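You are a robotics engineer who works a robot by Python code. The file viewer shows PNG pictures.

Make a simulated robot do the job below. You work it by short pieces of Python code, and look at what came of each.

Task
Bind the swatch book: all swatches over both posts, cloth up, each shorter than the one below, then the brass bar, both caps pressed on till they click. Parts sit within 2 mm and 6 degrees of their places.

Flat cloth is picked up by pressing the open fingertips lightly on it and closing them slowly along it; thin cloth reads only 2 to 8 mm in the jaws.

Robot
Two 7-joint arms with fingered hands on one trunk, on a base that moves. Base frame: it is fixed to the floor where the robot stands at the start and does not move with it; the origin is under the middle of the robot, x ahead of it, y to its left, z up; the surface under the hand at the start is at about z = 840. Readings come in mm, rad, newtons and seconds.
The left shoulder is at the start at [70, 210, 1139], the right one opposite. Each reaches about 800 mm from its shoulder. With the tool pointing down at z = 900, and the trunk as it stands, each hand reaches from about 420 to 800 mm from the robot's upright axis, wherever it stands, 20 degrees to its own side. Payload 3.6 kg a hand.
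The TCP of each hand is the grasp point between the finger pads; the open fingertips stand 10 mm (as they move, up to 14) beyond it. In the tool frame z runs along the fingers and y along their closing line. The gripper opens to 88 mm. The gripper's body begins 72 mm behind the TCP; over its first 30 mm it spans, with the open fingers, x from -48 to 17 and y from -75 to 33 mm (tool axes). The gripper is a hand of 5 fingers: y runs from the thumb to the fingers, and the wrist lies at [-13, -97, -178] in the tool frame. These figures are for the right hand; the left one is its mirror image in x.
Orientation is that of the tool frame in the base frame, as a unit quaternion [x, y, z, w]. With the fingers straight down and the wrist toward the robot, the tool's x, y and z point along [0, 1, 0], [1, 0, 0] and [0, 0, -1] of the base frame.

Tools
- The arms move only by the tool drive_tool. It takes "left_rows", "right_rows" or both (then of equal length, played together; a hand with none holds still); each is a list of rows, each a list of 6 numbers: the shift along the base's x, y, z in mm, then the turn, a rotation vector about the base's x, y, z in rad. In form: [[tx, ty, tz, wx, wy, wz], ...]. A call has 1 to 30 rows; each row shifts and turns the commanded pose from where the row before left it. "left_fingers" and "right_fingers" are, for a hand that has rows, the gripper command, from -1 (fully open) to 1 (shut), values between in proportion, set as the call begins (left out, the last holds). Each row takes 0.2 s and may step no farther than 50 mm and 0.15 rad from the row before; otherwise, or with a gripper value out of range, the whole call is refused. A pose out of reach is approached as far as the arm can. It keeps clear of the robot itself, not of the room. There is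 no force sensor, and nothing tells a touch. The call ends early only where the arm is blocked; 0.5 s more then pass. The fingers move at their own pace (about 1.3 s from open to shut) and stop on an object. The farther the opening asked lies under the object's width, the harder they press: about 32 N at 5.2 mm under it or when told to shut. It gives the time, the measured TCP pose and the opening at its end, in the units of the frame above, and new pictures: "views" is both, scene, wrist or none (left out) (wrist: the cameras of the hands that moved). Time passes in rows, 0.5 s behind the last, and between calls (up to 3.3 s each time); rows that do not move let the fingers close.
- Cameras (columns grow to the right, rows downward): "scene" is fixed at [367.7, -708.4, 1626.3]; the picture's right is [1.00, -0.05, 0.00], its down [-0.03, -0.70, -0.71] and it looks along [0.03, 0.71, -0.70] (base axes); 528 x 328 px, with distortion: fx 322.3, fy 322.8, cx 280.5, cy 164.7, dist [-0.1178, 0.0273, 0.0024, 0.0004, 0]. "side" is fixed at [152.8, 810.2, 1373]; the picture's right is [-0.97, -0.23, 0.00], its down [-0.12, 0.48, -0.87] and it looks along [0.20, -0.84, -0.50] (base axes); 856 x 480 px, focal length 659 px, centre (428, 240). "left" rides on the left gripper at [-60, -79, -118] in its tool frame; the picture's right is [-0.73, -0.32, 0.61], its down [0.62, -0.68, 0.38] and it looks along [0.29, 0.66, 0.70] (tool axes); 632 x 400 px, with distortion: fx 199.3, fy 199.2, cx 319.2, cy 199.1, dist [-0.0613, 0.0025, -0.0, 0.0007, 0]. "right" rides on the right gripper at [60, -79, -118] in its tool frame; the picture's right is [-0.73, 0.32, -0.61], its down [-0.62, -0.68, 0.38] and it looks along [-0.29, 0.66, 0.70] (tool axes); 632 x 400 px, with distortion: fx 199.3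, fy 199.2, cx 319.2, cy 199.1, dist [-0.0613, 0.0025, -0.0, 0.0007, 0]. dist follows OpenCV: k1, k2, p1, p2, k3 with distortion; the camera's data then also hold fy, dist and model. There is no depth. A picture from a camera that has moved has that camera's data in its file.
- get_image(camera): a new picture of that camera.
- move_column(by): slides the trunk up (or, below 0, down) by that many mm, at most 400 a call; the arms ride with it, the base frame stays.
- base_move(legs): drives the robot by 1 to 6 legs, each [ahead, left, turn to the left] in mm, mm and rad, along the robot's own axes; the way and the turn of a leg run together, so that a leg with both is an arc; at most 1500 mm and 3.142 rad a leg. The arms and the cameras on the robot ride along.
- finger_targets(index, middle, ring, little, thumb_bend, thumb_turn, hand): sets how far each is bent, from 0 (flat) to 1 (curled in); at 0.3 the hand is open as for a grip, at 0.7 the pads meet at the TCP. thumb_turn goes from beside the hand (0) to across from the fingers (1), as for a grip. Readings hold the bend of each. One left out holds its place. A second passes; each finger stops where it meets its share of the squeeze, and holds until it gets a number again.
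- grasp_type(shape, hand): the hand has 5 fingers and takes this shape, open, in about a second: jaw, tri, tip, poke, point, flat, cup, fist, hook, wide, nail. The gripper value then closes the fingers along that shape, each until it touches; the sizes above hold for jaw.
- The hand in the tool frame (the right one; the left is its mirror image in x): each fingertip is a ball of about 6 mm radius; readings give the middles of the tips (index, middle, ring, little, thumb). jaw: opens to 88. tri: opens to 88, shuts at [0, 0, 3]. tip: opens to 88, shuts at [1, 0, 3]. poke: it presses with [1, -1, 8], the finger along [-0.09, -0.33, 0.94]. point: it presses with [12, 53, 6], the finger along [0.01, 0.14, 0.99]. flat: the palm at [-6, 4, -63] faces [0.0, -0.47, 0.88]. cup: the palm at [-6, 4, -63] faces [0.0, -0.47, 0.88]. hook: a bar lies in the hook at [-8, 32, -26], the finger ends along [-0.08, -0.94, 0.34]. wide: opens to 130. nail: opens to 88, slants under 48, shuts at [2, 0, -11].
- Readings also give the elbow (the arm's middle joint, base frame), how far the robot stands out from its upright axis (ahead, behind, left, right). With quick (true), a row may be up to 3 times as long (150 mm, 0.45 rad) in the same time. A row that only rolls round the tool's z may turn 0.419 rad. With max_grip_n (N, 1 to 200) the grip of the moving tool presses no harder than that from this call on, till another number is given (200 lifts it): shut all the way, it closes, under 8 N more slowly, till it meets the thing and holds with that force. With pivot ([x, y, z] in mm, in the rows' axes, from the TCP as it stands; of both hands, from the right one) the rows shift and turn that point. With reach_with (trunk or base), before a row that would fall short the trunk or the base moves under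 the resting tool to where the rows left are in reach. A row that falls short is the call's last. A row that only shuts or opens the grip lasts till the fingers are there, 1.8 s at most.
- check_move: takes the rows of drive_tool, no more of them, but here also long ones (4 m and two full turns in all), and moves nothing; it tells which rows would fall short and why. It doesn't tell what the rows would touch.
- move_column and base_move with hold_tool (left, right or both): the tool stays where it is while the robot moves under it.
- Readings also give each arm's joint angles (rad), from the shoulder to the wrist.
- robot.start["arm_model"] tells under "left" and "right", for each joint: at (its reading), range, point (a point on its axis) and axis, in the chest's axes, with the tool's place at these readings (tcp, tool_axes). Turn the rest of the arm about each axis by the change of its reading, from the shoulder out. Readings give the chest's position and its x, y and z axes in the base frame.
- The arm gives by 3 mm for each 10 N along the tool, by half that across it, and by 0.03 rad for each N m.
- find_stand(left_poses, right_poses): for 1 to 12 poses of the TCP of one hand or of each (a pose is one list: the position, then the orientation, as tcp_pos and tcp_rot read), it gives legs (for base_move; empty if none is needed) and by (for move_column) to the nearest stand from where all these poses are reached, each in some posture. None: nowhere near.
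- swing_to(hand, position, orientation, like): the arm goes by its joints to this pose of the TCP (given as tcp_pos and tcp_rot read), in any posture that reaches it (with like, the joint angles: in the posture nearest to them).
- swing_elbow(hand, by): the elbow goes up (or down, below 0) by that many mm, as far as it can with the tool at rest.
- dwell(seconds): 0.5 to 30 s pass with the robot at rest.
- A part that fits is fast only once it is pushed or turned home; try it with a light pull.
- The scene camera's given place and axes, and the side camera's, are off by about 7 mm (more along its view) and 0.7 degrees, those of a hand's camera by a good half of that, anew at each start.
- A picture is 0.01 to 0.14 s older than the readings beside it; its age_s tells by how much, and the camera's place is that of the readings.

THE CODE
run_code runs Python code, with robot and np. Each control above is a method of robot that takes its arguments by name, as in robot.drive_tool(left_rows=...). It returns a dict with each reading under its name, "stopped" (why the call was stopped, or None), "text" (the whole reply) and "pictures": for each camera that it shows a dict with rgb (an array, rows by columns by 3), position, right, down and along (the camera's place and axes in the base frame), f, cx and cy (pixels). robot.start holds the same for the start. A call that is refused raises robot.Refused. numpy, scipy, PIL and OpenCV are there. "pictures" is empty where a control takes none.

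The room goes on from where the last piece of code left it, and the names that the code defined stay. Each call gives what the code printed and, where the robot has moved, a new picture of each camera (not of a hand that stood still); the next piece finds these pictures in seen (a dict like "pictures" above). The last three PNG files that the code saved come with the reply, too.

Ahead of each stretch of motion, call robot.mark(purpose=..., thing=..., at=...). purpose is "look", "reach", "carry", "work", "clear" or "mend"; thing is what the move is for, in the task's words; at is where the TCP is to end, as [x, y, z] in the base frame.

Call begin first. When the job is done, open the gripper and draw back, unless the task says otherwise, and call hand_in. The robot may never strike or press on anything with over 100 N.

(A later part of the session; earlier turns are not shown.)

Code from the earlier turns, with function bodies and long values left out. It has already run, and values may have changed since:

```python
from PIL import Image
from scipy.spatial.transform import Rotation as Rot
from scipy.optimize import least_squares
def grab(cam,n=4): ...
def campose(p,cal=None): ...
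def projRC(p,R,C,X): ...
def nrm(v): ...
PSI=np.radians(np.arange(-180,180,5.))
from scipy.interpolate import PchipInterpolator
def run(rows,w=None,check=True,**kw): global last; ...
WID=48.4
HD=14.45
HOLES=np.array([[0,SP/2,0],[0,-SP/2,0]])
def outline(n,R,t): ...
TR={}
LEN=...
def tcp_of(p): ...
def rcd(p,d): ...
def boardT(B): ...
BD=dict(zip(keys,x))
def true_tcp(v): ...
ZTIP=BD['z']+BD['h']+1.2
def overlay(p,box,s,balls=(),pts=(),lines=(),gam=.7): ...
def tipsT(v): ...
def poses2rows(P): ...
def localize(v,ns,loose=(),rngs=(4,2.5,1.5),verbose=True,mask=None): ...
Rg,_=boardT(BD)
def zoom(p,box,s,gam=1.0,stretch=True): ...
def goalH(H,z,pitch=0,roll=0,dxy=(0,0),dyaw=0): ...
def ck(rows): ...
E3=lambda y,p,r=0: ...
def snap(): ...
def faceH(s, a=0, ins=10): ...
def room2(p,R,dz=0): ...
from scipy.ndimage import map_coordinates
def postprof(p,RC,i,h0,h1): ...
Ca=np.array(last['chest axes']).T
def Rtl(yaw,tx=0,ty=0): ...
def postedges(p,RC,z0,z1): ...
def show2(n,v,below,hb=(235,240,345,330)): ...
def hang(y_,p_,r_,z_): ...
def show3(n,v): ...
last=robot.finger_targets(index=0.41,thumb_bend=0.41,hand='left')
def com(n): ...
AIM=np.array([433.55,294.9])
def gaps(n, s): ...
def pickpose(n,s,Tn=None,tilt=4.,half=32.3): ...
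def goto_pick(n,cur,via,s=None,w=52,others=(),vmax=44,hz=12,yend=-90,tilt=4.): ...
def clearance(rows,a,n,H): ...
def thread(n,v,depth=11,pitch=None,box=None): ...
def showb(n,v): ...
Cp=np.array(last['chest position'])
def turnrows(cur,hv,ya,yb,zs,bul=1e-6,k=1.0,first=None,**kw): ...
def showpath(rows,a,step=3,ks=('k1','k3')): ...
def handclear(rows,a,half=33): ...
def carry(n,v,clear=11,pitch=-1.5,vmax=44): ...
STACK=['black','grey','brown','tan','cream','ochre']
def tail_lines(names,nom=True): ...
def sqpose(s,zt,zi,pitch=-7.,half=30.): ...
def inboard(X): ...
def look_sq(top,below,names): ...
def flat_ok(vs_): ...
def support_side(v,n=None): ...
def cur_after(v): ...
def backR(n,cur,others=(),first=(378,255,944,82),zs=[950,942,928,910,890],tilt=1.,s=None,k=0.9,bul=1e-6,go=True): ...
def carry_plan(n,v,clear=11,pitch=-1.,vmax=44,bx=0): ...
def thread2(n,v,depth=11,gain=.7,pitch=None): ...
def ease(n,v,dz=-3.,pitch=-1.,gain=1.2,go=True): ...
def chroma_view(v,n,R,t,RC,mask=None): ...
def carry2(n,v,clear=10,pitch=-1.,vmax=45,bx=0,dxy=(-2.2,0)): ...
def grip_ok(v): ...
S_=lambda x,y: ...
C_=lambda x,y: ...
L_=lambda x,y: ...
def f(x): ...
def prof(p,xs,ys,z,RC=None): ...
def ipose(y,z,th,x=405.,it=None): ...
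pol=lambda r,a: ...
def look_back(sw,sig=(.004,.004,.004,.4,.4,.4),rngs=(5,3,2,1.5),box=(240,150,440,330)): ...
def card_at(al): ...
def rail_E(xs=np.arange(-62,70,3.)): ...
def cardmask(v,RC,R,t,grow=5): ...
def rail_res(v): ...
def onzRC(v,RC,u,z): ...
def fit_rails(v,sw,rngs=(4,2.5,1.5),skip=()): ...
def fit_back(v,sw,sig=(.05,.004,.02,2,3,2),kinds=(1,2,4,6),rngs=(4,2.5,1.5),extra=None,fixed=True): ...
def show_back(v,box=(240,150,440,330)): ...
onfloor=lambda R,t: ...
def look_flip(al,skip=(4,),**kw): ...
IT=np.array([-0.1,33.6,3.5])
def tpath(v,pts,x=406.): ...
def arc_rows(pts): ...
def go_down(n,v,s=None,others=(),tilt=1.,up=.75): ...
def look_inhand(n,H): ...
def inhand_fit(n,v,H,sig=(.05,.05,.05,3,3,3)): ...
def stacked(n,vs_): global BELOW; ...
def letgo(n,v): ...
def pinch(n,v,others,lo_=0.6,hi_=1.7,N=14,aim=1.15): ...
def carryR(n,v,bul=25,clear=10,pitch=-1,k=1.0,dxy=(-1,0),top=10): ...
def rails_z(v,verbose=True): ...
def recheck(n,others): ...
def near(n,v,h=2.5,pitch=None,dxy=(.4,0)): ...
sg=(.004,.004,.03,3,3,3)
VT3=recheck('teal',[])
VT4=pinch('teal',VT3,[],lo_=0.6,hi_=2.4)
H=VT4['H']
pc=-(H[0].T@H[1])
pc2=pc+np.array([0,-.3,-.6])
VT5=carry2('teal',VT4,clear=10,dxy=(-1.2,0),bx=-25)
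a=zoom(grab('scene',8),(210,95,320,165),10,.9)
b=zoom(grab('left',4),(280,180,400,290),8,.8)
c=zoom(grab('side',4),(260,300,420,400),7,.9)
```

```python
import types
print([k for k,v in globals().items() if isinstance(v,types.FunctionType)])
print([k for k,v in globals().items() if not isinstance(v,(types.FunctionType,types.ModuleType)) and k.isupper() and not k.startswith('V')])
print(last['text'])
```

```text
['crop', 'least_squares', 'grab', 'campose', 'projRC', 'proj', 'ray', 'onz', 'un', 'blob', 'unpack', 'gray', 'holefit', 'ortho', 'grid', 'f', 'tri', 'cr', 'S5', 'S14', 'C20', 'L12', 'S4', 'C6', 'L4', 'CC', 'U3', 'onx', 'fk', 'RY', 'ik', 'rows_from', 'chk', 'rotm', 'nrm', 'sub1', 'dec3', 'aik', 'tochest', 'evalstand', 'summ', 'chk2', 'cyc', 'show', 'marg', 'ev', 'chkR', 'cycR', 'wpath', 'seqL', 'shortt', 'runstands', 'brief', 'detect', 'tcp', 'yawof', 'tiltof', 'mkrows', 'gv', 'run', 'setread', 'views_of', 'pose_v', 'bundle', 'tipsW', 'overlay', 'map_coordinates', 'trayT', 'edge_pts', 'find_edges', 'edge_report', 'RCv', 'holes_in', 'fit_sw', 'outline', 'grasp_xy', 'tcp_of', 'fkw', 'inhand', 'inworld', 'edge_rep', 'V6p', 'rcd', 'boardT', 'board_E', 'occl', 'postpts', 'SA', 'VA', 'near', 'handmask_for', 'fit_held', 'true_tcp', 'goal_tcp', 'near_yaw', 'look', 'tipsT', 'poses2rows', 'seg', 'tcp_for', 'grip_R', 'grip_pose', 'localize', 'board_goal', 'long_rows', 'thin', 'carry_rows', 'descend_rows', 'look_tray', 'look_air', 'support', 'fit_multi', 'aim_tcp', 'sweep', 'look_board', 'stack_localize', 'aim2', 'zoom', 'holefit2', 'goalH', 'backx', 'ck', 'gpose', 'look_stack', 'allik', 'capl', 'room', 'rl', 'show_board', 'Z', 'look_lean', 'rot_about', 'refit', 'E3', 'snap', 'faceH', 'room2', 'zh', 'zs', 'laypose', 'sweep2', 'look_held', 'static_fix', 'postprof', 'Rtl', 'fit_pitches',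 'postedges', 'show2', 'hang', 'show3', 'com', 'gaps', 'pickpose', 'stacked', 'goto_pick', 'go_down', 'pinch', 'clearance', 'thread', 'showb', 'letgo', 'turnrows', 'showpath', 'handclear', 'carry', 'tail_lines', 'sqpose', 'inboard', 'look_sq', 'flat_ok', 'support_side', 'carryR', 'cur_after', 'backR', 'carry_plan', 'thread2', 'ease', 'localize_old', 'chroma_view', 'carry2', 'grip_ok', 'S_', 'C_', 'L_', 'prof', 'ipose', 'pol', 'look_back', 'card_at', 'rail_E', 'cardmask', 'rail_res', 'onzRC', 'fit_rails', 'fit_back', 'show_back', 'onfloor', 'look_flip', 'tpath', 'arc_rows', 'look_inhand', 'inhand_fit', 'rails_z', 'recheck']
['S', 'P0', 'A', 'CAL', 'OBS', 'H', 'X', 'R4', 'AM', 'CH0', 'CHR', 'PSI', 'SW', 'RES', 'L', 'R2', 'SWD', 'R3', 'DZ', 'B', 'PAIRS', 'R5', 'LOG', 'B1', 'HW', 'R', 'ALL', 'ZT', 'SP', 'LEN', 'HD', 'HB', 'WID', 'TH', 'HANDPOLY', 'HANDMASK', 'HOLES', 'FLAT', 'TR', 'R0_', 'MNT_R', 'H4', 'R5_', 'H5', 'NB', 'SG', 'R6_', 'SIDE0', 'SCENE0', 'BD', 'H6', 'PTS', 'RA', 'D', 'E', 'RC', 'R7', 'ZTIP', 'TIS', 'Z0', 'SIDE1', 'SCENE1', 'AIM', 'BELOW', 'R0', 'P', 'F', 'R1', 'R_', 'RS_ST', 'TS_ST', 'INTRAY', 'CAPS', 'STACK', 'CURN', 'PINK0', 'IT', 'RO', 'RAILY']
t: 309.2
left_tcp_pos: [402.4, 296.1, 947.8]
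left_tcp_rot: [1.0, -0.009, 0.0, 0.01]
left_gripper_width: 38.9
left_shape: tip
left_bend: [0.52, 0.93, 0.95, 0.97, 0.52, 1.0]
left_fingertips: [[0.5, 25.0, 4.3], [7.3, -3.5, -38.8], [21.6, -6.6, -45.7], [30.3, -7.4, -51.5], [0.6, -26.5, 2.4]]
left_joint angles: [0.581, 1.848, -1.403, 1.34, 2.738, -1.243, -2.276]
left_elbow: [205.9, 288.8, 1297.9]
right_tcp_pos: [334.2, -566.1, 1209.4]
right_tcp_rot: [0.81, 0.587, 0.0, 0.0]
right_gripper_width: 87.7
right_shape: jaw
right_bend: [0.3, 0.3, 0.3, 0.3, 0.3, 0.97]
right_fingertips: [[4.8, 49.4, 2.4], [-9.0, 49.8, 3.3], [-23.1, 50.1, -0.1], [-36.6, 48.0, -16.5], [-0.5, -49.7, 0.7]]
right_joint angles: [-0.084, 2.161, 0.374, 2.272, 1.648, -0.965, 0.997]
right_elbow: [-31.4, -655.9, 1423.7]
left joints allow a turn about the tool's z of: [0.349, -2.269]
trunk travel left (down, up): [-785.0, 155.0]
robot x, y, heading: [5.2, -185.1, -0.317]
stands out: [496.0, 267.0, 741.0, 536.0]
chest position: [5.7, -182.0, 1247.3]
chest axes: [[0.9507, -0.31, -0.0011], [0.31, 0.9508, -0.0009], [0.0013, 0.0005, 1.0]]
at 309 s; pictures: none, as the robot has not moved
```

```python
VF0=snap(); VF0['vc']=grab('scene',10)
VF0['d']=np.r_[0,0,0,(np.array(last['left_tcp_pos'])-tcp_of(VF0)[0])*.5]
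o=localize(VF0,['blue'],loose=(),rngs=(5,3,2,1.5))
L=LEN['teal']; w2=WID/2
S=lambda X,Y:np.array([210+(X+.5)/10-.5,95+(Y+.5)/10-.5]); Lf=lambda X,Y:np.array([280+(X+.5)/8-.5,180+(Y+.5)/8-.5]); Sd=lambda X,Y:np.array([260+(X+.5)/7-.5,300+(Y+.5)/7-.5])
obs=[('c',(HD-L,w2,0),S(641,353),1),('c',(HD,w2,0),S(876,401),1),('c',(HD,-w2,0),S(840,513),1),('c',(HD-L,-w2,0),S(610,466),1),('c',HOLES[0],S(824,418),.5),('c',HOLES[1],S(809,481),.5),
('l',(HD-L,-w2,0),Lf(608,126),.7),('l',(HD-L,w2,0),Lf(624,333),1),('l',(HD,w2,0),Lf(203,552),1.5),('l',HOLES[0],Lf(266,467),.4),('l',HOLES[1],Lf(281,356),.7),
('s',(HD-L,-w2,0),Sd(764,315),1),('s',HOLES[1],Sd(404,238),.5)]
ZTAB=843.6
def cam_(k,v): return {'c':(v['vc'],campose(v['vc'])),'s':(v['vs'],campose(v['vs'])),'l':(v,rcd(v,v['d']))}[k]
def f(x):
    R=E3(*x[:3]); t=x[3:]; r=[]
    for k,X,u,s in obs:
        p,RC=cam_(k,VF0); r.append((projRC(p,*RC,R@np.array(X,float)+t)-u)/s)
    return np.concatenate(r)
so=least_squares(f,[-10,0,25,460,220,855]); print(so.x, np.round(so.fun,1))
R,t=E3(*so.x[:3]),so.x[3:]
for nm,X in dict(head_lo=(HD,-w2,-3.2),tail_lo=(HD-L,-w2,-3.2),head_hi=(HD,w2,-3.2),tail_hi=(HD-L,w2,-3.2)).items(): print(nm,R@np.array(X)+t)
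Rb,tb=boardT(BD); print('board corner',Rb@[BD['f'],-BD['w'],0]+tb, Rb@[-50,-BD['w'],0]+tb)
TF=(R,t)
def boardlines(z=863.6,w=49.2,f_=28.8,b=238.5):
    P=[np.array([AIM[0],AIM[1],0])+Rg@[x,y,0] for x,y in ((f_,w),(f_,-w),(-b,-w),(-b,w))]
    return [np.linspace(P[i]+[0,0,z],P[(i+1)%4]+[0,0,z],30) for i in range(4)]+[np.linspace(P[1]+[0,0,ZTAB],P[2]+[0,0,ZTAB],30)]
ln=outline('teal',R,t)[:4]+outline('teal',R,t)[5:]+boardlines()+outline('blue',*TR['blue'])
Image.fromarray(overlay(VF0['vc'],(210,95,320,165),12,lines=ln)).save('a.png')
Image.fromarray(overlay(VF0,(270,90,640,345),4,lines=ln)).save('b.png')
Image.fromarray(overlay(VF0['vs'],(250,310,530,470),5,lines=ln)).save('c.png')
```

```text
d [0.05 0.13 0.17] [ 0.71 -0.77  1.22] sd [0.24 0.27 0.37] true tcp [402.43 294.72 948.01] {'blue': (80, 0, [-0.0, 0.0, -0.1])}
[-14.59  -4.34  18.68 457.48 208.95 853.43] [-0.2  0.4 -0.8  0.2  0.2 -0.1 -0.2 -0.2  0.2  0.3  0.1 -0.2 -0.3  0.2 -0.3  0.3 -0.4 -0.3 -0.4  0.6  0.1 -0.1  2.   0.2  0.1  0.1]
head_lo [465.12 184.34 841.58]
tail_lo [379.43 206.64 848.31]
head_hi [477.81 228.41 857.04]
tail_hi [392.12 250.71 863.77]
board corner [460.94 245.3  861.9 ] [382.15 247.   861.9 ]
at 309 s; pictures: a.png, b.png, c.png
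```

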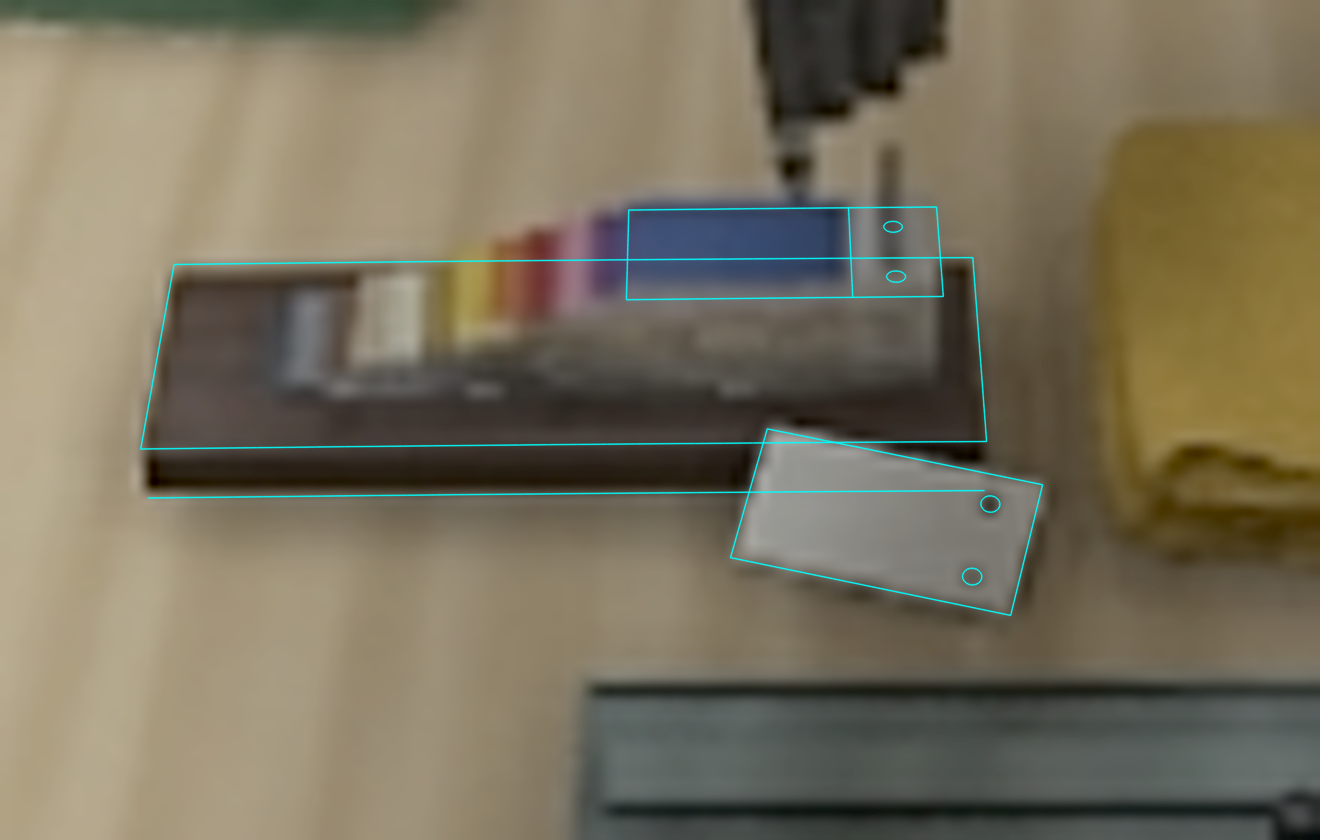

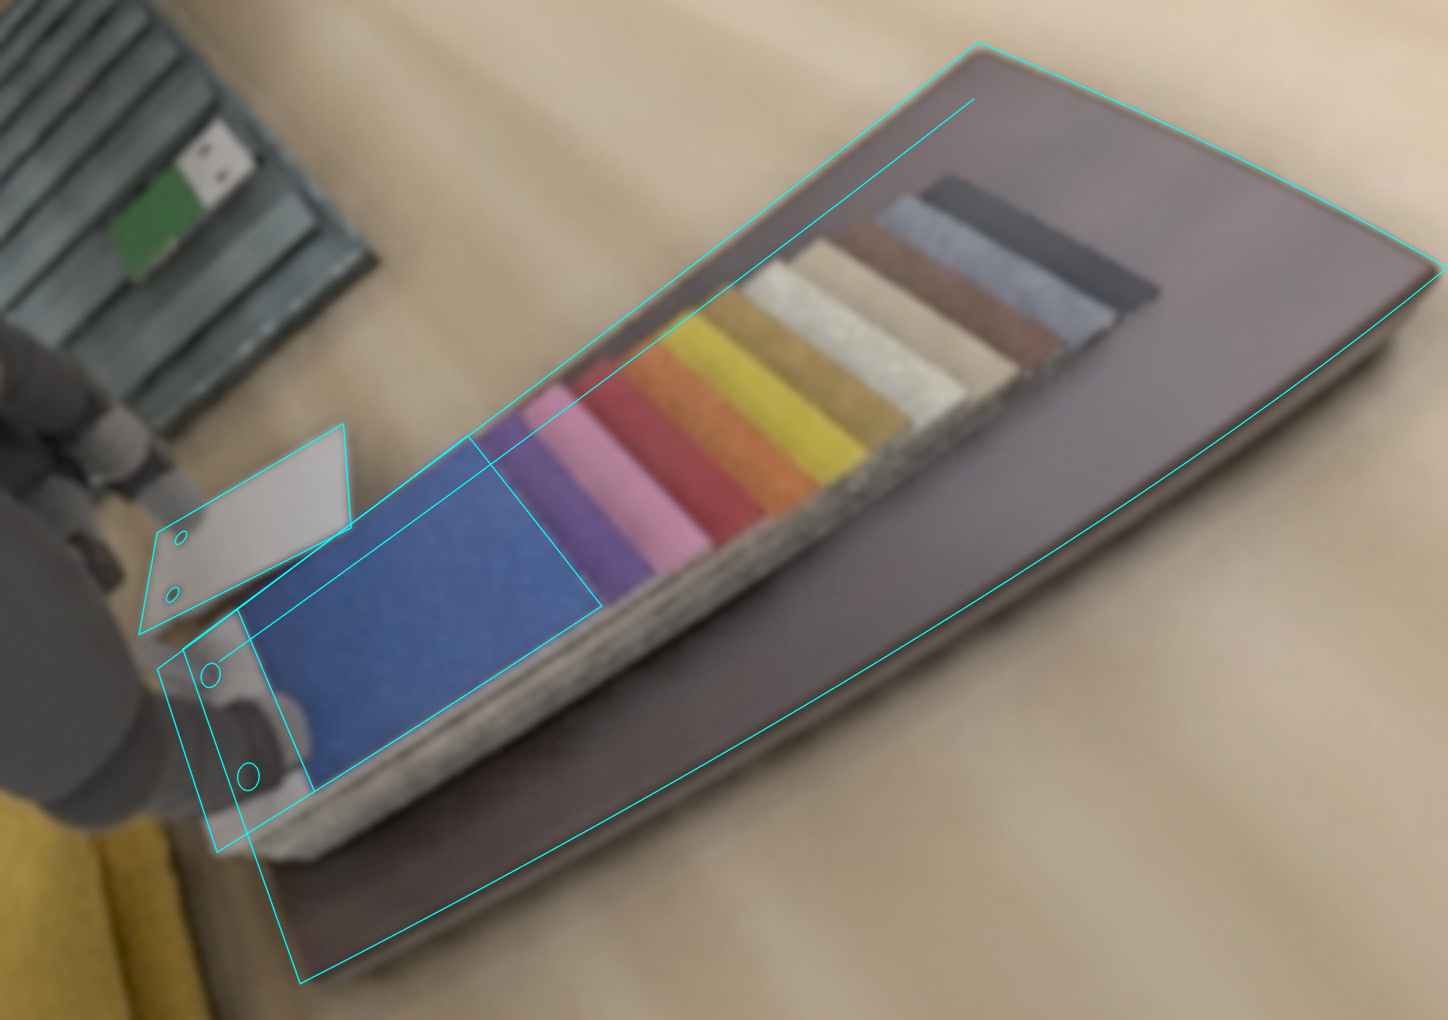

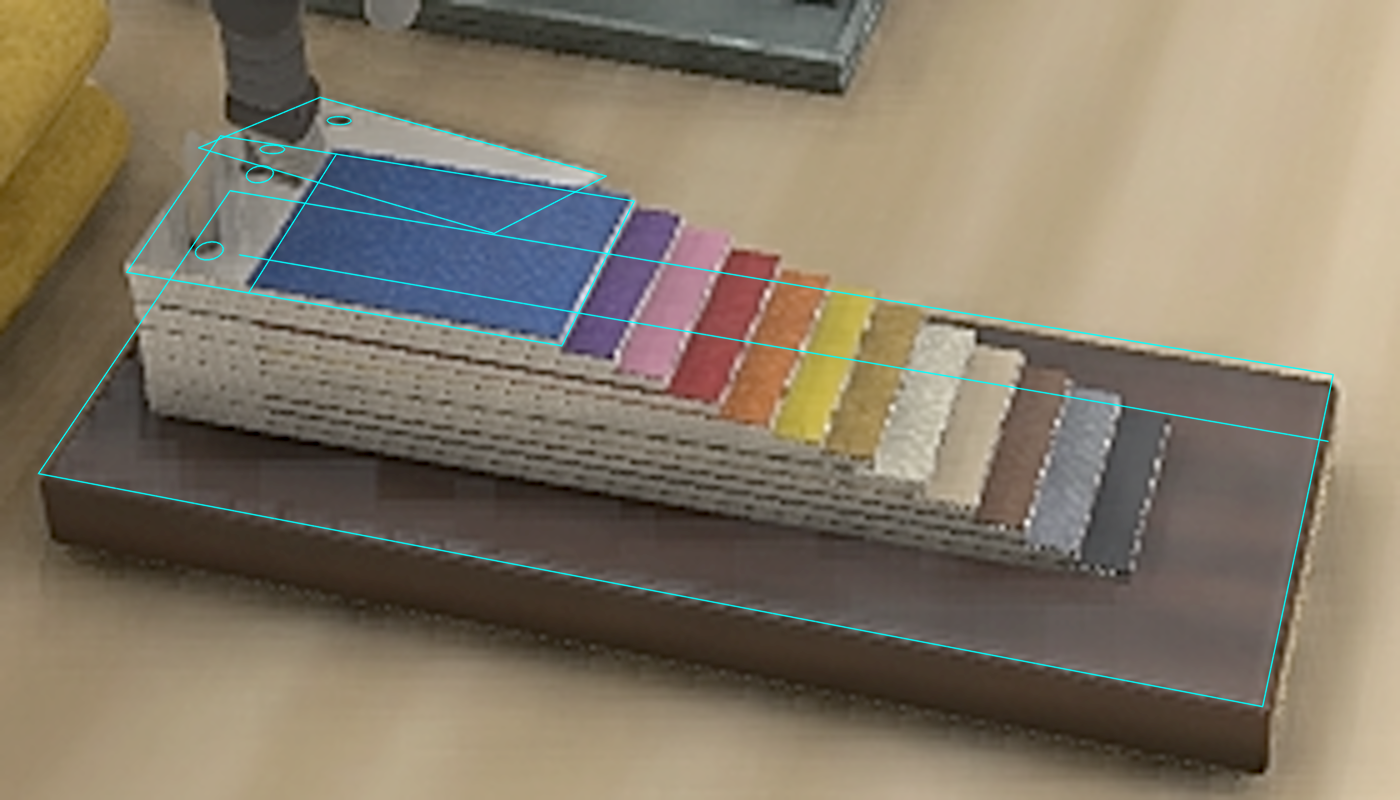

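```python
print(Cp,Ca,IT,PSI[[0,1,-1]])
Cp=np.array(last['chest position']); 
def Rcard(psi): return Rg@Rot.from_euler('x',-psi,degrees=True).as_matrix()
for a in (0,20,35,50):
    Hf=faceH(38,a,12)
    g=goalH(Hf,ZTIP+5); print('a',a,'thread',g[0].round(),[s for s in room2(*g)])
    for psi in (50,):
        Rc=Rcard(psi); R=Rc@Hf[0].T
        for P in ([425,215,880],[410,270,885],[410,222,872]):
            print('   psi',psi,P,room2(np.array(P,float),R))
```

```text
[   5.4 -183.8 1249.8] [[ 0.95  0.31  0.  ]
 [-0.31  0.95 -0.  ]
 [-0.   -0.    1.  ]] [-0.1 33.6  3.5] [-3.14 -3.05  3.05]
a 0 thread [395. 281. 938.] ['k0 psi 0.00..0.00 best 0.00 q [-1.1  2.5 -0.3  2.1 -2.   1.  -3. ] el [ 412.  106. 1328.]', 'k1 psi -0.52..0.00 best 0.12 q [-1.   2.2 -0.2  2.1  1.  -1.2 -0. ] el [ 374.  180. 1316.]', 'k2 psi 0.70..2.88 best 0.20 q [ 1.6 -0.1  2.4  2.1 -2.5  0.2 -1.9] el [ 422. -114. 1231.]', 'k3 psi 0.70..2.88 best 0.23 q [ 1.5 -0.2  2.3  2.1  0.2 -0.1  1.7] el [ 415. -127. 1215.]']
   psi 50 [425, 215, 880] ['k0 psi -1.31..0.17 best 0.58 q [-0.2  1.8 -0.6  1.9 -1.7  0.8  2.3] el [ 262.  275. 1290.]', 'k1 psi -1.31..0.17 best 0.58 q [-0.2  1.8 -0.6  1.9  1.4 -0.8 -0.9] el [ 262.  275. 1290.]', 'k2 psi -1.57..1.66 best 0.39 q [ 1.6 -0.   2.1  1.9  1.8  1.  -0.1] el [ 434.  -77. 1228.]', 'k3 psi -1.57..1.13 best 0.17 q [-1.   1.3  0.5  1.9  1.2 -1.2 -1. ] el [ 196.  295. 1194.]']
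   psi 50 [410, 270, 885] ['k0 psi -1.57..0.35 best 0.65 q [ 0.1  1.8 -1.   1.9 -1.6  0.7  2. ] el [ 237.  282. 1305.]', 'k1 psi -1.57..0.17 best 0.65 q [ 0.1  1.8 -1.   1.9  1.6 -0.7 -1.1] el [ 237.  282. 1305.]', 'k2 psi -1.57..1.66 best 0.41 q [ 1.6  0.2  2.2  1.9  1.7  0.9 -0.2] el [ 443.  -13. 1246.]', 'k3 psi -1.57..1.48 best 0.12 q [ 1.8  0.3  2.3  1.9 -1.6 -0.7  2.9] el [ 439.   24. 1291.]']
   psi 50 [410, 222, 872] ['k0 psi -1.31..0.26 best 0.56 q [-0.   1.8 -0.8  2.  -1.8  0.8  2.3] el [ 250.  281. 1285.]', 'k1 psi -1.31..0.26 best 0.56 q [-0.   1.8 -0.8  2.   1.4 -0.8 -0.9] el [ 250.  281. 1285.]', 'k2 psi -1.66..1.75 best 0.41 q [ 1.5  0.   2.2  2.   1.8  1.  -0.2] el [ 435.  -68. 1223.]', 'k3 psi -1.66..1.40 best 0.15 q [ 1.8  0.2  2.4  2.  -1.5 -0.6  2.8] el [ 439.   -2. 1298.]']
a 20 thread [394. 281. 938.] ['k0 psi -0.09..0.09 best 0.05 q [-1.1  2.4 -0.3  2.2 -2.6  1.2 -2.9] el [ 398.  141. 1321.]', 'k1 psi -0.44..0.09 best 0.13 q [-1.   2.2 -0.3  2.2  0.6 -1.3  0.1] el [ 374.  179. 1318.]', 'k2 psi -3.14..3.05 best 0.18 q [-0.1 -0.2  0.9  2.2  2.6  1.2  0.6] el [110. -41. 943.]', 'k3 psi -3.14..3.05 best 0.22 q [ 1.5 -0.2  2.3  2.2  0.2 -0.6  1.5] el [ 414. -123. 1196.]']
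   psi 50 [425, 215, 880] ['k0 psi -2.01..0.26 best 0.41 q [ 1.4  1.8 -2.1  2.1 -2.2  0.8  2.2] el [ 172.  303. 1244.]', 'k1 psi -2.01..0.26 best 0.41 q [ 1.4  1.8 -2.1  2.1  1.  -0.8 -1. ] el [ 172.  303. 1244.]', 'k2 psi -2.01..1.57 best 0.32 q [ 1.6  0.1  2.2  2.1  2.2  1.1 -0.8] el [ 440.  -50. 1243.]', 'k3 psi -2.01..1.57 best 0.32 q [ 1.6  0.1  2.2  2.1 -0.9 -1.1  2.4] el [ 440.  -50. 1243.]']
   psi 50 [410, 270, 885] ['k0 psi -2.01..0.52 best 0.50 q [ 1.3  1.9 -2.   2.  -2.   0.7  1.9] el [ 144.  305. 1263.]', 'k1 psi -2.01..0.52 best 0.50 q [ 1.3  1.9 -2.   2.   1.1 -0.7 -1.2] el [ 144.  305. 1263.]', 'k2 psi -2.01..1.48 best 0.35 q [ 1.7  0.3  2.2  2.   2.1  1.  -0.9] el [ 442.   22. 1262.]', 'k3 psi -2.01..1.48 best 0.35 q [ 1.7  0.3  2.2  2.  -1.1 -1.   2.2] el [ 442.   22. 1262.]']
   psi 50 [410, 222, 872] ['k0 psi -2.01..0.35 best 0.40 q [ 1.3  1.9 -2.   2.1 -2.2  0.7  2.2] el [ 169.  304. 1254.]', 'k1 psi -2.01..0.35 best 0.40 q [ 1.3  1.9 -2.   2.1  0.9 -0.7 -0.9] el [ 169.  304. 1254.]', 'k2 psi -2.01..1.57 best 0.31 q [ 1.6  0.1  2.3  2.1  2.2  1.1 -0.8] el [ 441.  -36. 1237.]', 'k3 psi -2.01..1.57 best 0.31 q [ 1.6  0.1  2.3  2.1 -0.9 -1.1  2.3] el [ 441.  -36. 1237.]']
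a 35 thread [394. 282. 938.] ['k1 psi -0.52..0.17 best 0.09 q [-1.   2.2 -0.4  2.3  0.2 -1.3  0.1] el [ 369.  187. 1314.]', 'k3 psi -3.14..3.05 best 0.22 q [-0.3 -0.2  0.9  2.3 -0.2 -1.1 -2.7] el [ 56.  -8. 949.]']
   psi 50 [425, 215, 880] ['k0 psi -2.01..0.44 best 0.36 q [ 1.4  1.9 -2.2  2.2 -2.5  0.5  2.2] el [ 141.  306. 1249.]', 'k1 psi -2.01..0.44 best 0.36 q [ 1.4  1.9 -2.2  2.2  0.7 -0.5 -1. ] el [ 141.  306. 1249.]', 'k2 psi -2.36..1.22 best 0.30 q [-0.8  0.6  0.7  2.2 -2.3  1.1  1.4] el [  44.  236. 1075.]', 'k3 psi -2.36..1.22 best 0.30 q [-0.8  0.6  0.7  2.2  0.8 -1.1 -1.7] el [  44.  236. 1075.]']
   psi 50 [410, 270, 885] ['k0 psi -1.92..0.52 best 0.46 q [ 1.3  2.  -2.1  2.1 -2.2  0.4  1.9] el [ 116.  304. 1268.]', 'k1 psi -1.92..0.52 best 0.46 q [ 1.3  2.  -2.1  2.1  0.9 -0.4 -1.3] el [ 116.  304. 1268.]', 'k2 psi -2.36..1.22 best 0.36 q [ 2.6  1.   2.2  2.1  2.1  0.5 -1.9] el [ 305.  230. 1356.]', 'k3 psi -2.36..1.22 best 0.36 q [ 2.6  1.   2.2  2.1 -1.  -0.5  1.2] el [ 305.  230. 1356.]']
   psi 50 [410, 222, 872] ['k0 psi -1.92..0.44 best 0.36 q [-0.7  2.1 -0.8  2.2  2.5  0.5 -2.2] el [ 315.  229. 1343.]', 'k1 psi -1.92..0.44 best 0.36 q [ 1.3  2.  -2.1  2.2  0.6 -0.5 -0.9] el [ 139.  305. 1257.]', 'k2 psi -2.36..1.22 best 0.28 q [-0.9  0.6  0.7  2.2 -2.3  1.1  1.3] el [  27.  227. 1072.]', 'k3 psi -2.36..1.22 best 0.28 q [-0.9  0.6  0.7  2.2  0.8 -1.1 -1.8] el [  27.  227. 1072.]']
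a 50 thread [393. 282. 938.] ['k1 psi -1.66..0.26 best 0.21 q [ 1.2  1.9 -2.3  2.3 -0.2 -1.2 -0.8] el [ 142.  305. 1259.]', 'k3 psi -3.14..3.05 best 0.21 q [-0.6 -0.   0.8  2.3  0.1 -1.  -2.7] el [ -7.  60. 981.]']
   psi 50 [425, 215, 880] ['k0 psi -1.75..0.44 best 0.38 q [ 0.2  1.9 -1.4  2.1  2.3  0.5 -2.6] el [ 222.  286. 1310.]', 'k1 psi -1.75..0.44 best 0.38 q [ 1.1  1.9 -2.1  2.1 -0.3 -0.3 -0.2] el [ 148.  304. 1272.]', 'k2 psi -2.62..0.87 best 0.37 q [-0.8  0.4  0.8  2.1 -2.2  1.   0.9] el [   6.  182. 1037.]', 'k3 psi -2.62..0.87 best 0.37 q [-0.8  0.4  0.8  2.1  1.  -1.  -2.2] el [   6.  182. 1037.]']
   psi 50 [410, 270, 885] ['k0 psi -1.66..0.52 best 0.50 q [ 0.9  2.  -2.   2.   2.   0.2 -2.5] el [ 146.  301. 1299.]', 'k1 psi -1.66..0.52 best 0.50 q [ 0.9  2.  -2.   2.  -1.1 -0.2  0.7] el [ 146.  301. 1299.]', 'k2 psi -2.53..0.87 best 0.40 q [ 2.6  1.1  2.1  2.   1.9  0.8 -2. ] el [ 295.  247. 1334.]', 'k3 psi -2.53..0.87 best 0.40 q [ 2.6  1.1  2.1  2.  -1.2 -0.8  1.2] el [ 295.  247. 1334.]']
   psi 50 [410, 222, 872] ['k0 psi -1.66..0.44 best 0.40 q [ 0.1  1.9 -1.4  2.1  2.2  0.5 -2.5] el [ 225.  286. 1309.]', 'k1 psi -1.66..0.44 best 0.40 q [ 1.1  1.9 -2.1  2.1 -0.5 -0.3  0. ] el [ 149.  304. 1276.]', 'k2 psi -2.62..0.87 best 0.36 q [-0.7  0.3  0.8  2.1 -2.2  1.1  0.8] el [  -3.  154. 1021.]', 'k3 psi -2.62..0.87 best 0.36 q [-0.7  0.3  0.8  2.1  1.  -1.1 -2.4] el [  -3.  154. 1021.]']
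at 309 s; pictures: none, as the robot has not moved
```

```python
cur=true_tcp(VF0)
def seqF(a,psi=50,extra=0):
    Hf=faceH(38,a,12); g=goalH(Hf,ZTIP+5,pitch=0,roll=-extra); R=Rcard(psi)@Hf[0].T
    P=[cur,(np.array([415,225,945.]),Rot.from_rotvec(.5*Rot.from_matrix(R@cur[1].T).as_rotvec()).as_matrix()@cur[1]),(np.array([428,195,875.]),R),(np.array([412,255,870.]),R),(np.array([410,222,872.]),R),(np.array([402,222,930.]),R),(g[0]+[0,-30,20],g[1]),g,(g[0]+[0,0,-15],g[1]),(g[0]+[0,-40,-15],g[1])]
    return P
for a in (-10,0,10,20,35,50):
    r=robot.check_move(left_rows=poses2rows(seqF(a))); print(a,r['text'][:500].split('t:')[0] if False else r['text'].split('\n')[0])
print(r['text'])
```

```text
-10 left hand would fall short: row 9 (row 9: joint 1 at its end (1 is at the shoulder); short by 11.0 mm and 0.0 rad; another posture of the arm reaches the last pose; with reach_with the robot looks for a place from which the rows are in reach)
0 every row is in reach
10 every row is in reach
20 every row is in reach
35 left hand would fall short: row 6, 9 (row 6: joint 6 at its end (1 is at the shoulder); short by 4.0 mm and 0.087 rad; another posture of the arm reaches the last pose; with reach_with the robot looks for a place from which the rows are in reach)
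50 every row is in reach
every row is in reach
left fingertips at the last pose, as now bent (base frame): [[396.0, 246.0, 899.0], [367.0, 213.0, 927.0], [371.0, 198.0, 930.0], [371.0, 187.0, 931.0], [395.0, 245.0, 950.0]]
at 309 s; pictures: scene, side
```

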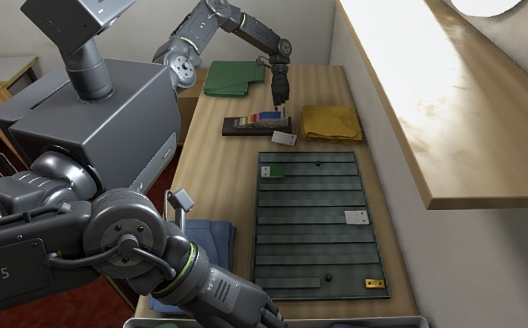

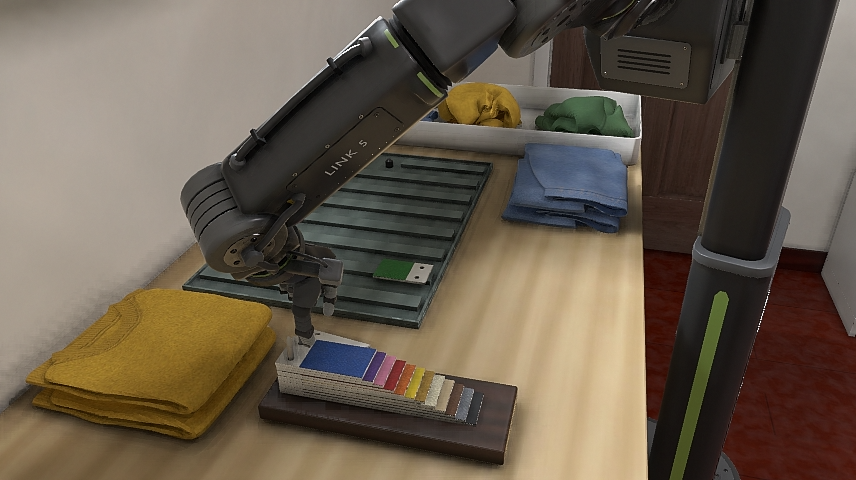

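```python
def slack(a,psi=50):
    P=seqF(a,psi)[:8]; g=P[-1]; out=[]
    for nm,w,d in (('rx+',(10,0,0),(0,0,0)),('rx-',(-10,0,0),(0,0,0)),('ry+',(0,10,0),(0,0,0)),('ry-',(0,-10,0),(0,0,0)),('rz+',(0,0,10),(0,0,0)),('rz-',(0,0,-10),(0,0,0)),('back',(0,0,0),(0,-45,-15)),('up',(0,0,0),(0,-20,25))):
        Q=P+[(g[0]+d,Rot.from_rotvec(np.radians(w)).as_matrix()@g[1])]
        t=ck(poses2rows(Q)); out.append(nm+':'+('ok' if t=='OK' else t[t.find('(row'):t.find('(row')+22]+t[t.find('short by'):t.find('short by')+30]))
    return out
for a in (0,10,20,45,50,60): print(a,slack(a))
```

```text
0 ['rx+:ok', 'rx-:ok', 'ry+:ok', 'ry-:ok', 'rz+:ok', 'rz-:ok', 'back:ok', 'up:ok']
10 ['rx+:ok', 'rx-:ok', 'ry+:ok', 'ry-:ok', 'rz+:ok', 'rz-:ok', 'back:ok', 'up:ok']
20 ['rx+:ok', 'rx-:ok', 'ry+:ok', 'ry-:ok', 'rz+:ok', 'rz-:ok', 'back:ok', 'up:ok']
45 ['rx+:ok', 'rx-:ok', 'ry+:ok', 'ry-:ok', 'rz+:ok', 'rz-:ok', 'back:(row 8: joint 6 at itsshort by 10.0 mm and 0.0 rad; ', 'up:ok']
50 ['rx+:ok', 'rx-:ok', 'ry+:ok', 'ry-:ok', 'rz+:ok', 'rz-:ok', 'back:ok', 'up:ok']
60 ['rx+:ok', 'rx-:ok', 'ry+:ok', 'ry-:ok', 'rz+:ok', 'rz-:ok', 'back:(row 8: joint 2, 3 at short by 23.0 mm and 0.0 rad; ', 'up:ok']
at 309 s; pictures: scene, side
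```

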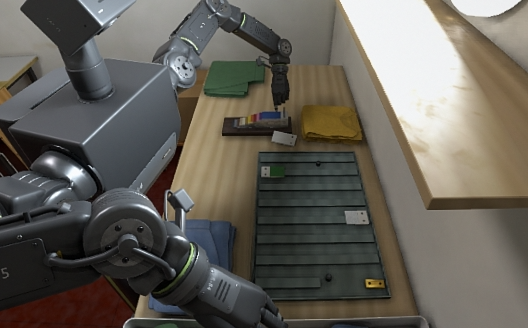

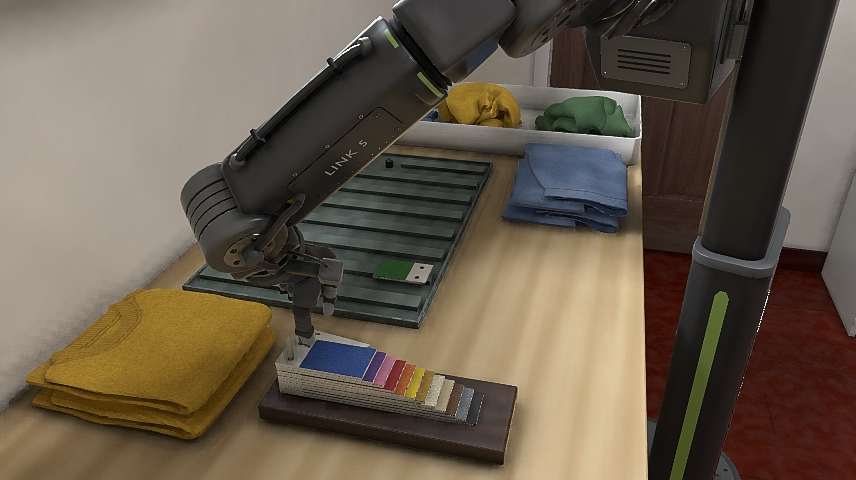

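```python
def handpts(h):
    ch={'thumb':[((0,-h,3),6),((0,-(h+(50-h)*.3),-20),10),((0,-max(38,h-4),-55),14),((3,-30,-90),16)],
        'index':[((0,h,3),6),((0,h+(50-h)*.2,-20),8),((0,30+.3*h,-45),9),((0,22,-72),10)],
        'curl':[((9,12,-28),10),((22,12,-32),10),((36,12,-40),10),((36,28,-40),10),((9,28,-35),10)],
        'cam':[((-60,-79,-118),30),((-30,-79,-130),25)],'body':[((15,-15,-95),42),((13,-97,-178),55)]}
    out={}
    for k,c in ch.items():
        P=np.array([list(p)+[r] for p,r in c],float); out[k]=np.vstack([np.linspace(a,b,7) for a,b in zip(P[:-1],P[1:])])
    return out
def boxd(X,lo,hi): return np.linalg.norm(np.maximum(np.maximum(np.array(lo)-X,X-np.array(hi)),0),axis=1)
def clr(p,R,h,skip=()):
    res={}
    for k,P in handpts(h).items():
        X=P[:,:3]@R.T+p; Q=(X-[AIM[0],AIM[1],0])@Rg; D={}
        D['table']=X[:,2]-ZTAB; D['board']=boxd(Q,(-238.5,-48.5,800),(28.8,48.5,863.6))
        D['stack']=np.min([boxd(Q,(HD-LEN[m],-25,800),(HD,25,TR[m][1][2])) for m in STACK],0)
        D['post']=np.min([boxd(Q,(0,y,800),(0,y,931)) for y in (13.46,-13.46)],0)-2.5
        D['shirt']=boxd(X,(500,195,800),(740,420,902)); D['tray']=boxd(X,(330,-400,800),(690,125,862))
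        for o,d in D.items():
            if (k,o) not in skip: res[k+'-'+o]=round(float((d-P[:,3]).min()),1)
    return sorted(res.items(),key=lambda a:a[1])[:4]
# board box from the edges in the side, scene and hand pictures
def edges_fit(views,lines,x0,rg=2.5):
    x=np.array(x0,float)
    for rg_ in (rg,2,1.5):
        D=[]
        for k,fn in lines:
            p,RC=views[k]; X=fn(x); u=projRC(p,*RC,X); tg=nrm(np.gradient(u,axis=0)); nn=np.c_[tg[:,1],-tg[:,0]]; s=np.arange(-rg_-1,rg_+1.01,.2)
            Pa=u[:,None]+s[None,:,None]*nn[:,None]; V=np.stack([map_coordinates(p['avg'][...,c],[Pa[...,1],Pa[...,0]],order=1) for c in range(3)],-1)
            uu=[]
            for blk in np.array_split(np.arange(len(X)),4):
                vv_=V[blk].mean(0); g=np.linalg.norm(vv_[4:]-vv_[:-4],axis=1); i=g.argmax(); w=np.clip(g-.6*g[i],0,None)*(np.abs(np.arange(len(g))-i)<7); o=(w*s[2:-2]).sum()/w.sum(); m=blk[len(blk)//2]; uu.append((m,u[m]+o*nn[m],nn[m]))
            D.append((p,RC,fn,uu))
        f=lambda x:np.r_[[ (projRC(p,*RC,fn(x)[m])-u)@n_ for p,RC,fn,uu in D for m,u,n_ in uu],(x-x0)/3*.3]
        so=least_squares(f,x,loss='soft_l1',f_scale=.4); x=so.x
    return x,so.fun
Bp=lambda xs,y,z:np.array([AIM[0],AIM[1],0])+np.c_[xs,np.full(len(xs),y),np.full(len(xs),z)]@Rg.T
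vw={k:cam_(k,VF0) for k in 'csl'}
lines=[('c',lambda x:Bp(np.linspace(-225,-70,40),-x[0],x[2])),('c',lambda x:Bp(np.linspace(-232,-190,16),x[3],x[1])),
       ('s',lambda x:Bp(np.linspace(-230,20,60),x[3],x[2])),('s',lambda x:Bp(np.linspace(-230,20,60),x[3],x[1])),('s',lambda x:Bp(np.linspace(-234,-170,24),-x[0],x[1])),
       ('l',lambda x:Bp(np.linspace(-230,-140,40),-x[0],x[1])),('l',lambda x:Bp(np.linspace(-220,10,60),x[3],x[1]))]
x,r=edges_fit(vw,lines,[48.5,862.5,842.5,48.5]); print('w-, top, table, w+',x); print(r.round(1))
```

```text
w-, top, table, w+ [ 48.64 862.12 842.84  47.95]
[-0.5 -0.4 -0.3 -0.2 -0.1 -0.  -0.1 -0.1  0.1 -0.1 -0.1 -0.3  0.1  0.2 -0.1 -0.5 -0.1 -0.  -0.2 -0.1  0.3  0.2  0.1 -0.   0.7  0.4 -0.1 -2.4  0.  -0.   0.  -0.1]
at 309 s; pictures: none, as the robot has not moved
```

```python
ZTAB=842.8
def Rh(phi,a,yaw=0): return Rot.from_euler('z',yaw,degrees=True).as_matrix()@Rcard(90-phi)@faceH(38,a,12)[0].T
def hp(I,R,h=49.5): return np.array(I,float)-R@np.array([-.5,h,2.5]),R
for phi,a,yaw in ((45,18,20),(48,10,20),(48,18,25),(45,0,25)):
    R=Rh(phi,a,yaw); print(phi,a,yaw,'z axis',R[:,2].round(2))
    for I in ((440,178,849.3),(440,205,849.3),(432,225,849.3),(428,237,849.3)):
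        p,_=hp(I,R); print('  ',I,'thumb',(p+R@[0,-50,1]).round(),clr(p,R,50,skip=(('index','table'),('index','board'))))
```

```text
45 18 20 z axis [ 0.08  0.74 -0.67]
   (440, 178, 849.3) thumb [418. 244. 921.] [('index-tray', 21.6), ('thumb-stack', 24.6), ('thumb-post', 31.0), ('curl-shirt', 32.5)]
   (440, 205, 849.3) thumb [418. 271. 921.] [('thumb-post', 9.5), ('thumb-stack', 11.4), ('curl-shirt', 22.9), ('curl-table', 39.0)]
   (432, 225, 849.3) thumb [410. 291. 921.] [('thumb-stack', 11.4), ('thumb-post', 13.3), ('curl-board', 29.1), ('curl-shirt', 30.7)]
   (428, 237, 849.3) thumb [406. 303. 921.] [('thumb-stack', 11.4), ('thumb-post', 17.2), ('curl-stack', 19.4), ('curl-board', 25.3)]
48 10 20 z axis [-0.07  0.75 -0.66]
   (440, 178, 849.3) thumb [419. 240. 924.] [('index-tray', 20.7), ('curl-shirt', 25.3), ('thumb-stack', 29.5), ('thumb-post', 33.9)]
   (440, 205, 849.3) thumb [419. 267. 924.] [('thumb-post', 10.7), ('thumb-stack', 15.0), ('curl-shirt', 16.1), ('curl-table', 38.3)]
   (432, 225, 849.3) thumb [411. 287. 924.] [('thumb-post', 10.5), ('thumb-stack', 15.0), ('curl-shirt', 24.1), ('curl-board', 29.4)]
   (428, 237, 849.3) thumb [407. 299. 924.] [('thumb-post', 13.2), ('thumb-stack', 15.0), ('curl-stack', 20.2), ('curl-board', 25.2)]
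48 18 25 z axis [-0.    0.77 -0.64]
   (440, 178, 849.3) thumb [414. 238. 924.] [('index-tray', 19.3), ('thumb-stack', 31.4), ('curl-shirt', 31.4), ('thumb-post', 37.9)]
   (440, 205, 849.3) thumb [414. 265. 924.] [('thumb-stack', 15.4), ('thumb-post', 16.2), ('curl-shirt', 20.7), ('curl-table', 38.3)]
   (432, 225, 849.3) thumb [406. 285. 924.] [('thumb-stack', 15.0), ('thumb-post', 17.3), ('curl-shirt', 28.6), ('curl-board', 30.4)]
   (428, 237, 849.3) thumb [402. 297. 924.] [('thumb-stack', 15.0), ('thumb-post', 19.8), ('curl-stack', 21.9), ('curl-board', 25.9)]
45 0 25 z axis [-0.28  0.65 -0.71]
   (440, 178, 849.3) thumb [413. 242. 921.] [('curl-shirt', 15.3), ('index-tray', 25.5), ('thumb-stack', 26.4), ('thumb-post', 35.5)]
   (440, 205, 849.3) thumb [413. 269. 921.] [('curl-shirt', 10.6), ('thumb-stack', 11.3), ('thumb-post', 15.4), ('body-shirt', 30.0)]
   (432, 225, 849.3) thumb [405. 289. 921.] [('thumb-stack', 11.3), ('thumb-post', 11.6), ('curl-shirt', 18.6), ('curl-stack', 23.9)]
   (428, 237, 849.3) thumb [401. 301. 921.] [('thumb-stack', 11.3), ('curl-stack', 11.6), ('thumb-post', 12.2), ('curl-board', 21.4)]
at 309 s; pictures: none, as the robot has not moved
```

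```python
RP=Rh(46,18,22); cur=true_tcp(VF0)
def pathP(cur,wps,Rend,n,rot_end=.85):
    W=np.array([cur[0]]+list(wps),float); s=np.r_[0,np.cumsum(np.linalg.norm(np.diff(W,axis=0),axis=1))]; F=PchipInterpolator(s/s[-1],W)
    k=np.arange(n); vel=np.minimum(1,np.minimum((k+1)/2.,(n-k)/3.)); u=np.r_[0,np.cumsum(vel)]/vel.sum()
    w=Rot.from_matrix(Rend@cur[1].T).as_rotvec(); t=np.minimum(1,np.arange(n+1)/(n*rot_end))
    return [(F(a),Rot.from_rotvec(w*b).as_matrix()@cur[1]) for a,b in zip(u,t)]
gH=hp((440,176,860),RP)
P=pathP(cur,[(410,250,950),(424,213,925),gH[0]],RP,9,.89); rows=poses2rows(P)
print(np.round(rows,2)); 
for p,R in P: print(p.round(),(p+R@[0,49.5,2.5]).round(),clr(p,R,50)[:2])
print(ck(rows+poses2rows([gH,hp((440,176,849),RP),hp((440,205,849),RP),hp((428,238,849),RP)])))
```

```text
[[  0.93  -8.59   0.88   0.11  -0.02   0.03]
 [  2.47 -16.38   0.9    0.11  -0.02   0.03]
 [  3.1  -15.21   0.2    0.11  -0.02   0.03]
 [  4.04 -14.71  -2.11   0.11  -0.02   0.03]
 [  5.47 -14.67  -8.72   0.11  -0.02   0.03]
 [  4.82 -10.74 -11.65   0.11  -0.02   0.03]
 [  2.94  -5.44 -13.11   0.11  -0.02   0.03]
 [  1.45  -2.23 -11.08   0.11  -0.02   0.03]
 [  0.54  -0.4   -5.96   0.    -0.     0.  ]]
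[402. 295. 948.] [402. 245. 946.] [('curl-post', 37.2), ('thumb-post', 40.7)]
[403. 286. 949.] [404. 237. 942.] [('thumb-post', 37.4), ('curl-post', 37.7)]
[406. 270. 950.] [408. 222. 938.] [('thumb-post', 32.5), ('curl-post', 43.4)]
[409. 255. 950.] [413. 208. 933.] [('thumb-post', 34.0), ('curl-post', 52.3)]
[413. 240. 948.] [419. 196. 926.] [('thumb-post', 34.3), ('thumb-stack', 56.8)]
[418. 225. 939.] [426. 184. 913.] [('thumb-post', 30.3), ('thumb-stack', 52.9)]
[423. 214. 928.] [432. 176. 897.] [('thumb-post', 30.3), ('thumb-stack', 47.6)]
[426. 209. 914.] [437. 175. 880.] [('index-table', 30.9), ('thumb-post', 32.1)]
[428. 207. 903.] [440. 176. 866.] [('index-table', 16.6), ('index-tray', 30.2)]
[428. 206. 897.] [440. 176. 860.] [('index-table', 10.6), ('index-tray', 26.1)]
OK
at 309 s; pictures: scene, side
```

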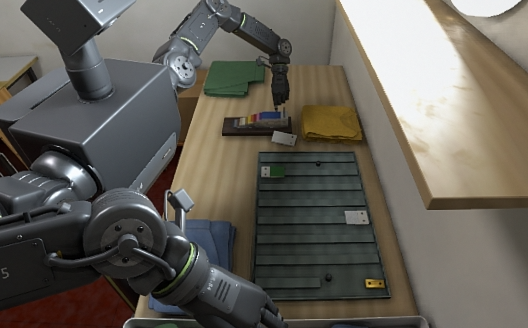

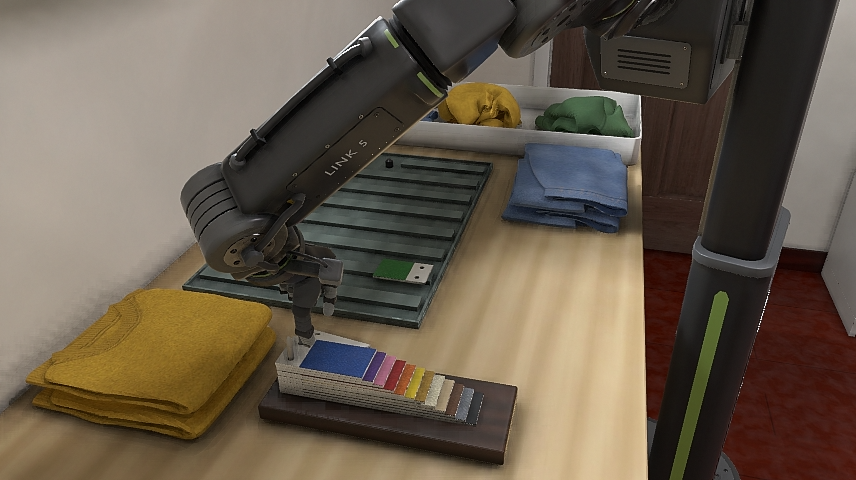

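```python
robot.mark(purpose='mend',thing='teal swatch',at=[float(x) for x in gH[0]])
run(rows,w=88)
VF1=snap(); VF1['d']=np.r_[0,0,0,(np.array(last['left_tcp_pos'])-tcp_of(VF1)[0])*.5]
print(last['left_fingertips'], tipsT(VF1)[[0,4]])
def showF(v,sw,box=(200,90,520,340),s=4):
    T=tipsT(v)[[0,4]]; o=outline('teal',*sw); ln=o[:4]+o[5:]+boardlines(862.3,48.4)+outline('blue',*TR['blue'])
    Image.fromarray(overlay(v,box,s,[(X,6) for X in T],lines=ln)).save('a.png')
    Image.fromarray(np.vstack([overlay(v['vc'],(235,100,325,155),11,[(X,6) for X in T],lines=ln),overlay(v['vs'],(260,290,425,390),6,[(X,6) for X in T],lines=ln)])).save('b.png')
showF(VF1,TF)
```

```text
t 311.6 None [428.  205.7 896.4] yaw -77.03 tilt [48.26 -3.07] w 80.5 q [-0.48  2.   -0.47  2.11  0.95 -0.65 -0.09] el [ 296.  239. 1338.] chest 1248.8
[[0.3, 46.5, 2.4], [7.3, -3.5, -38.8], [21.6, -6.6, -45.7], [30.3, -7.4, -51.5], [-0.2, -50.2, 0.6]] [[438.23 178.22 861.04]
 [414.27 239.85 931.63]]
at 313 s; pictures: scene, left, side, a.png, b.png
```

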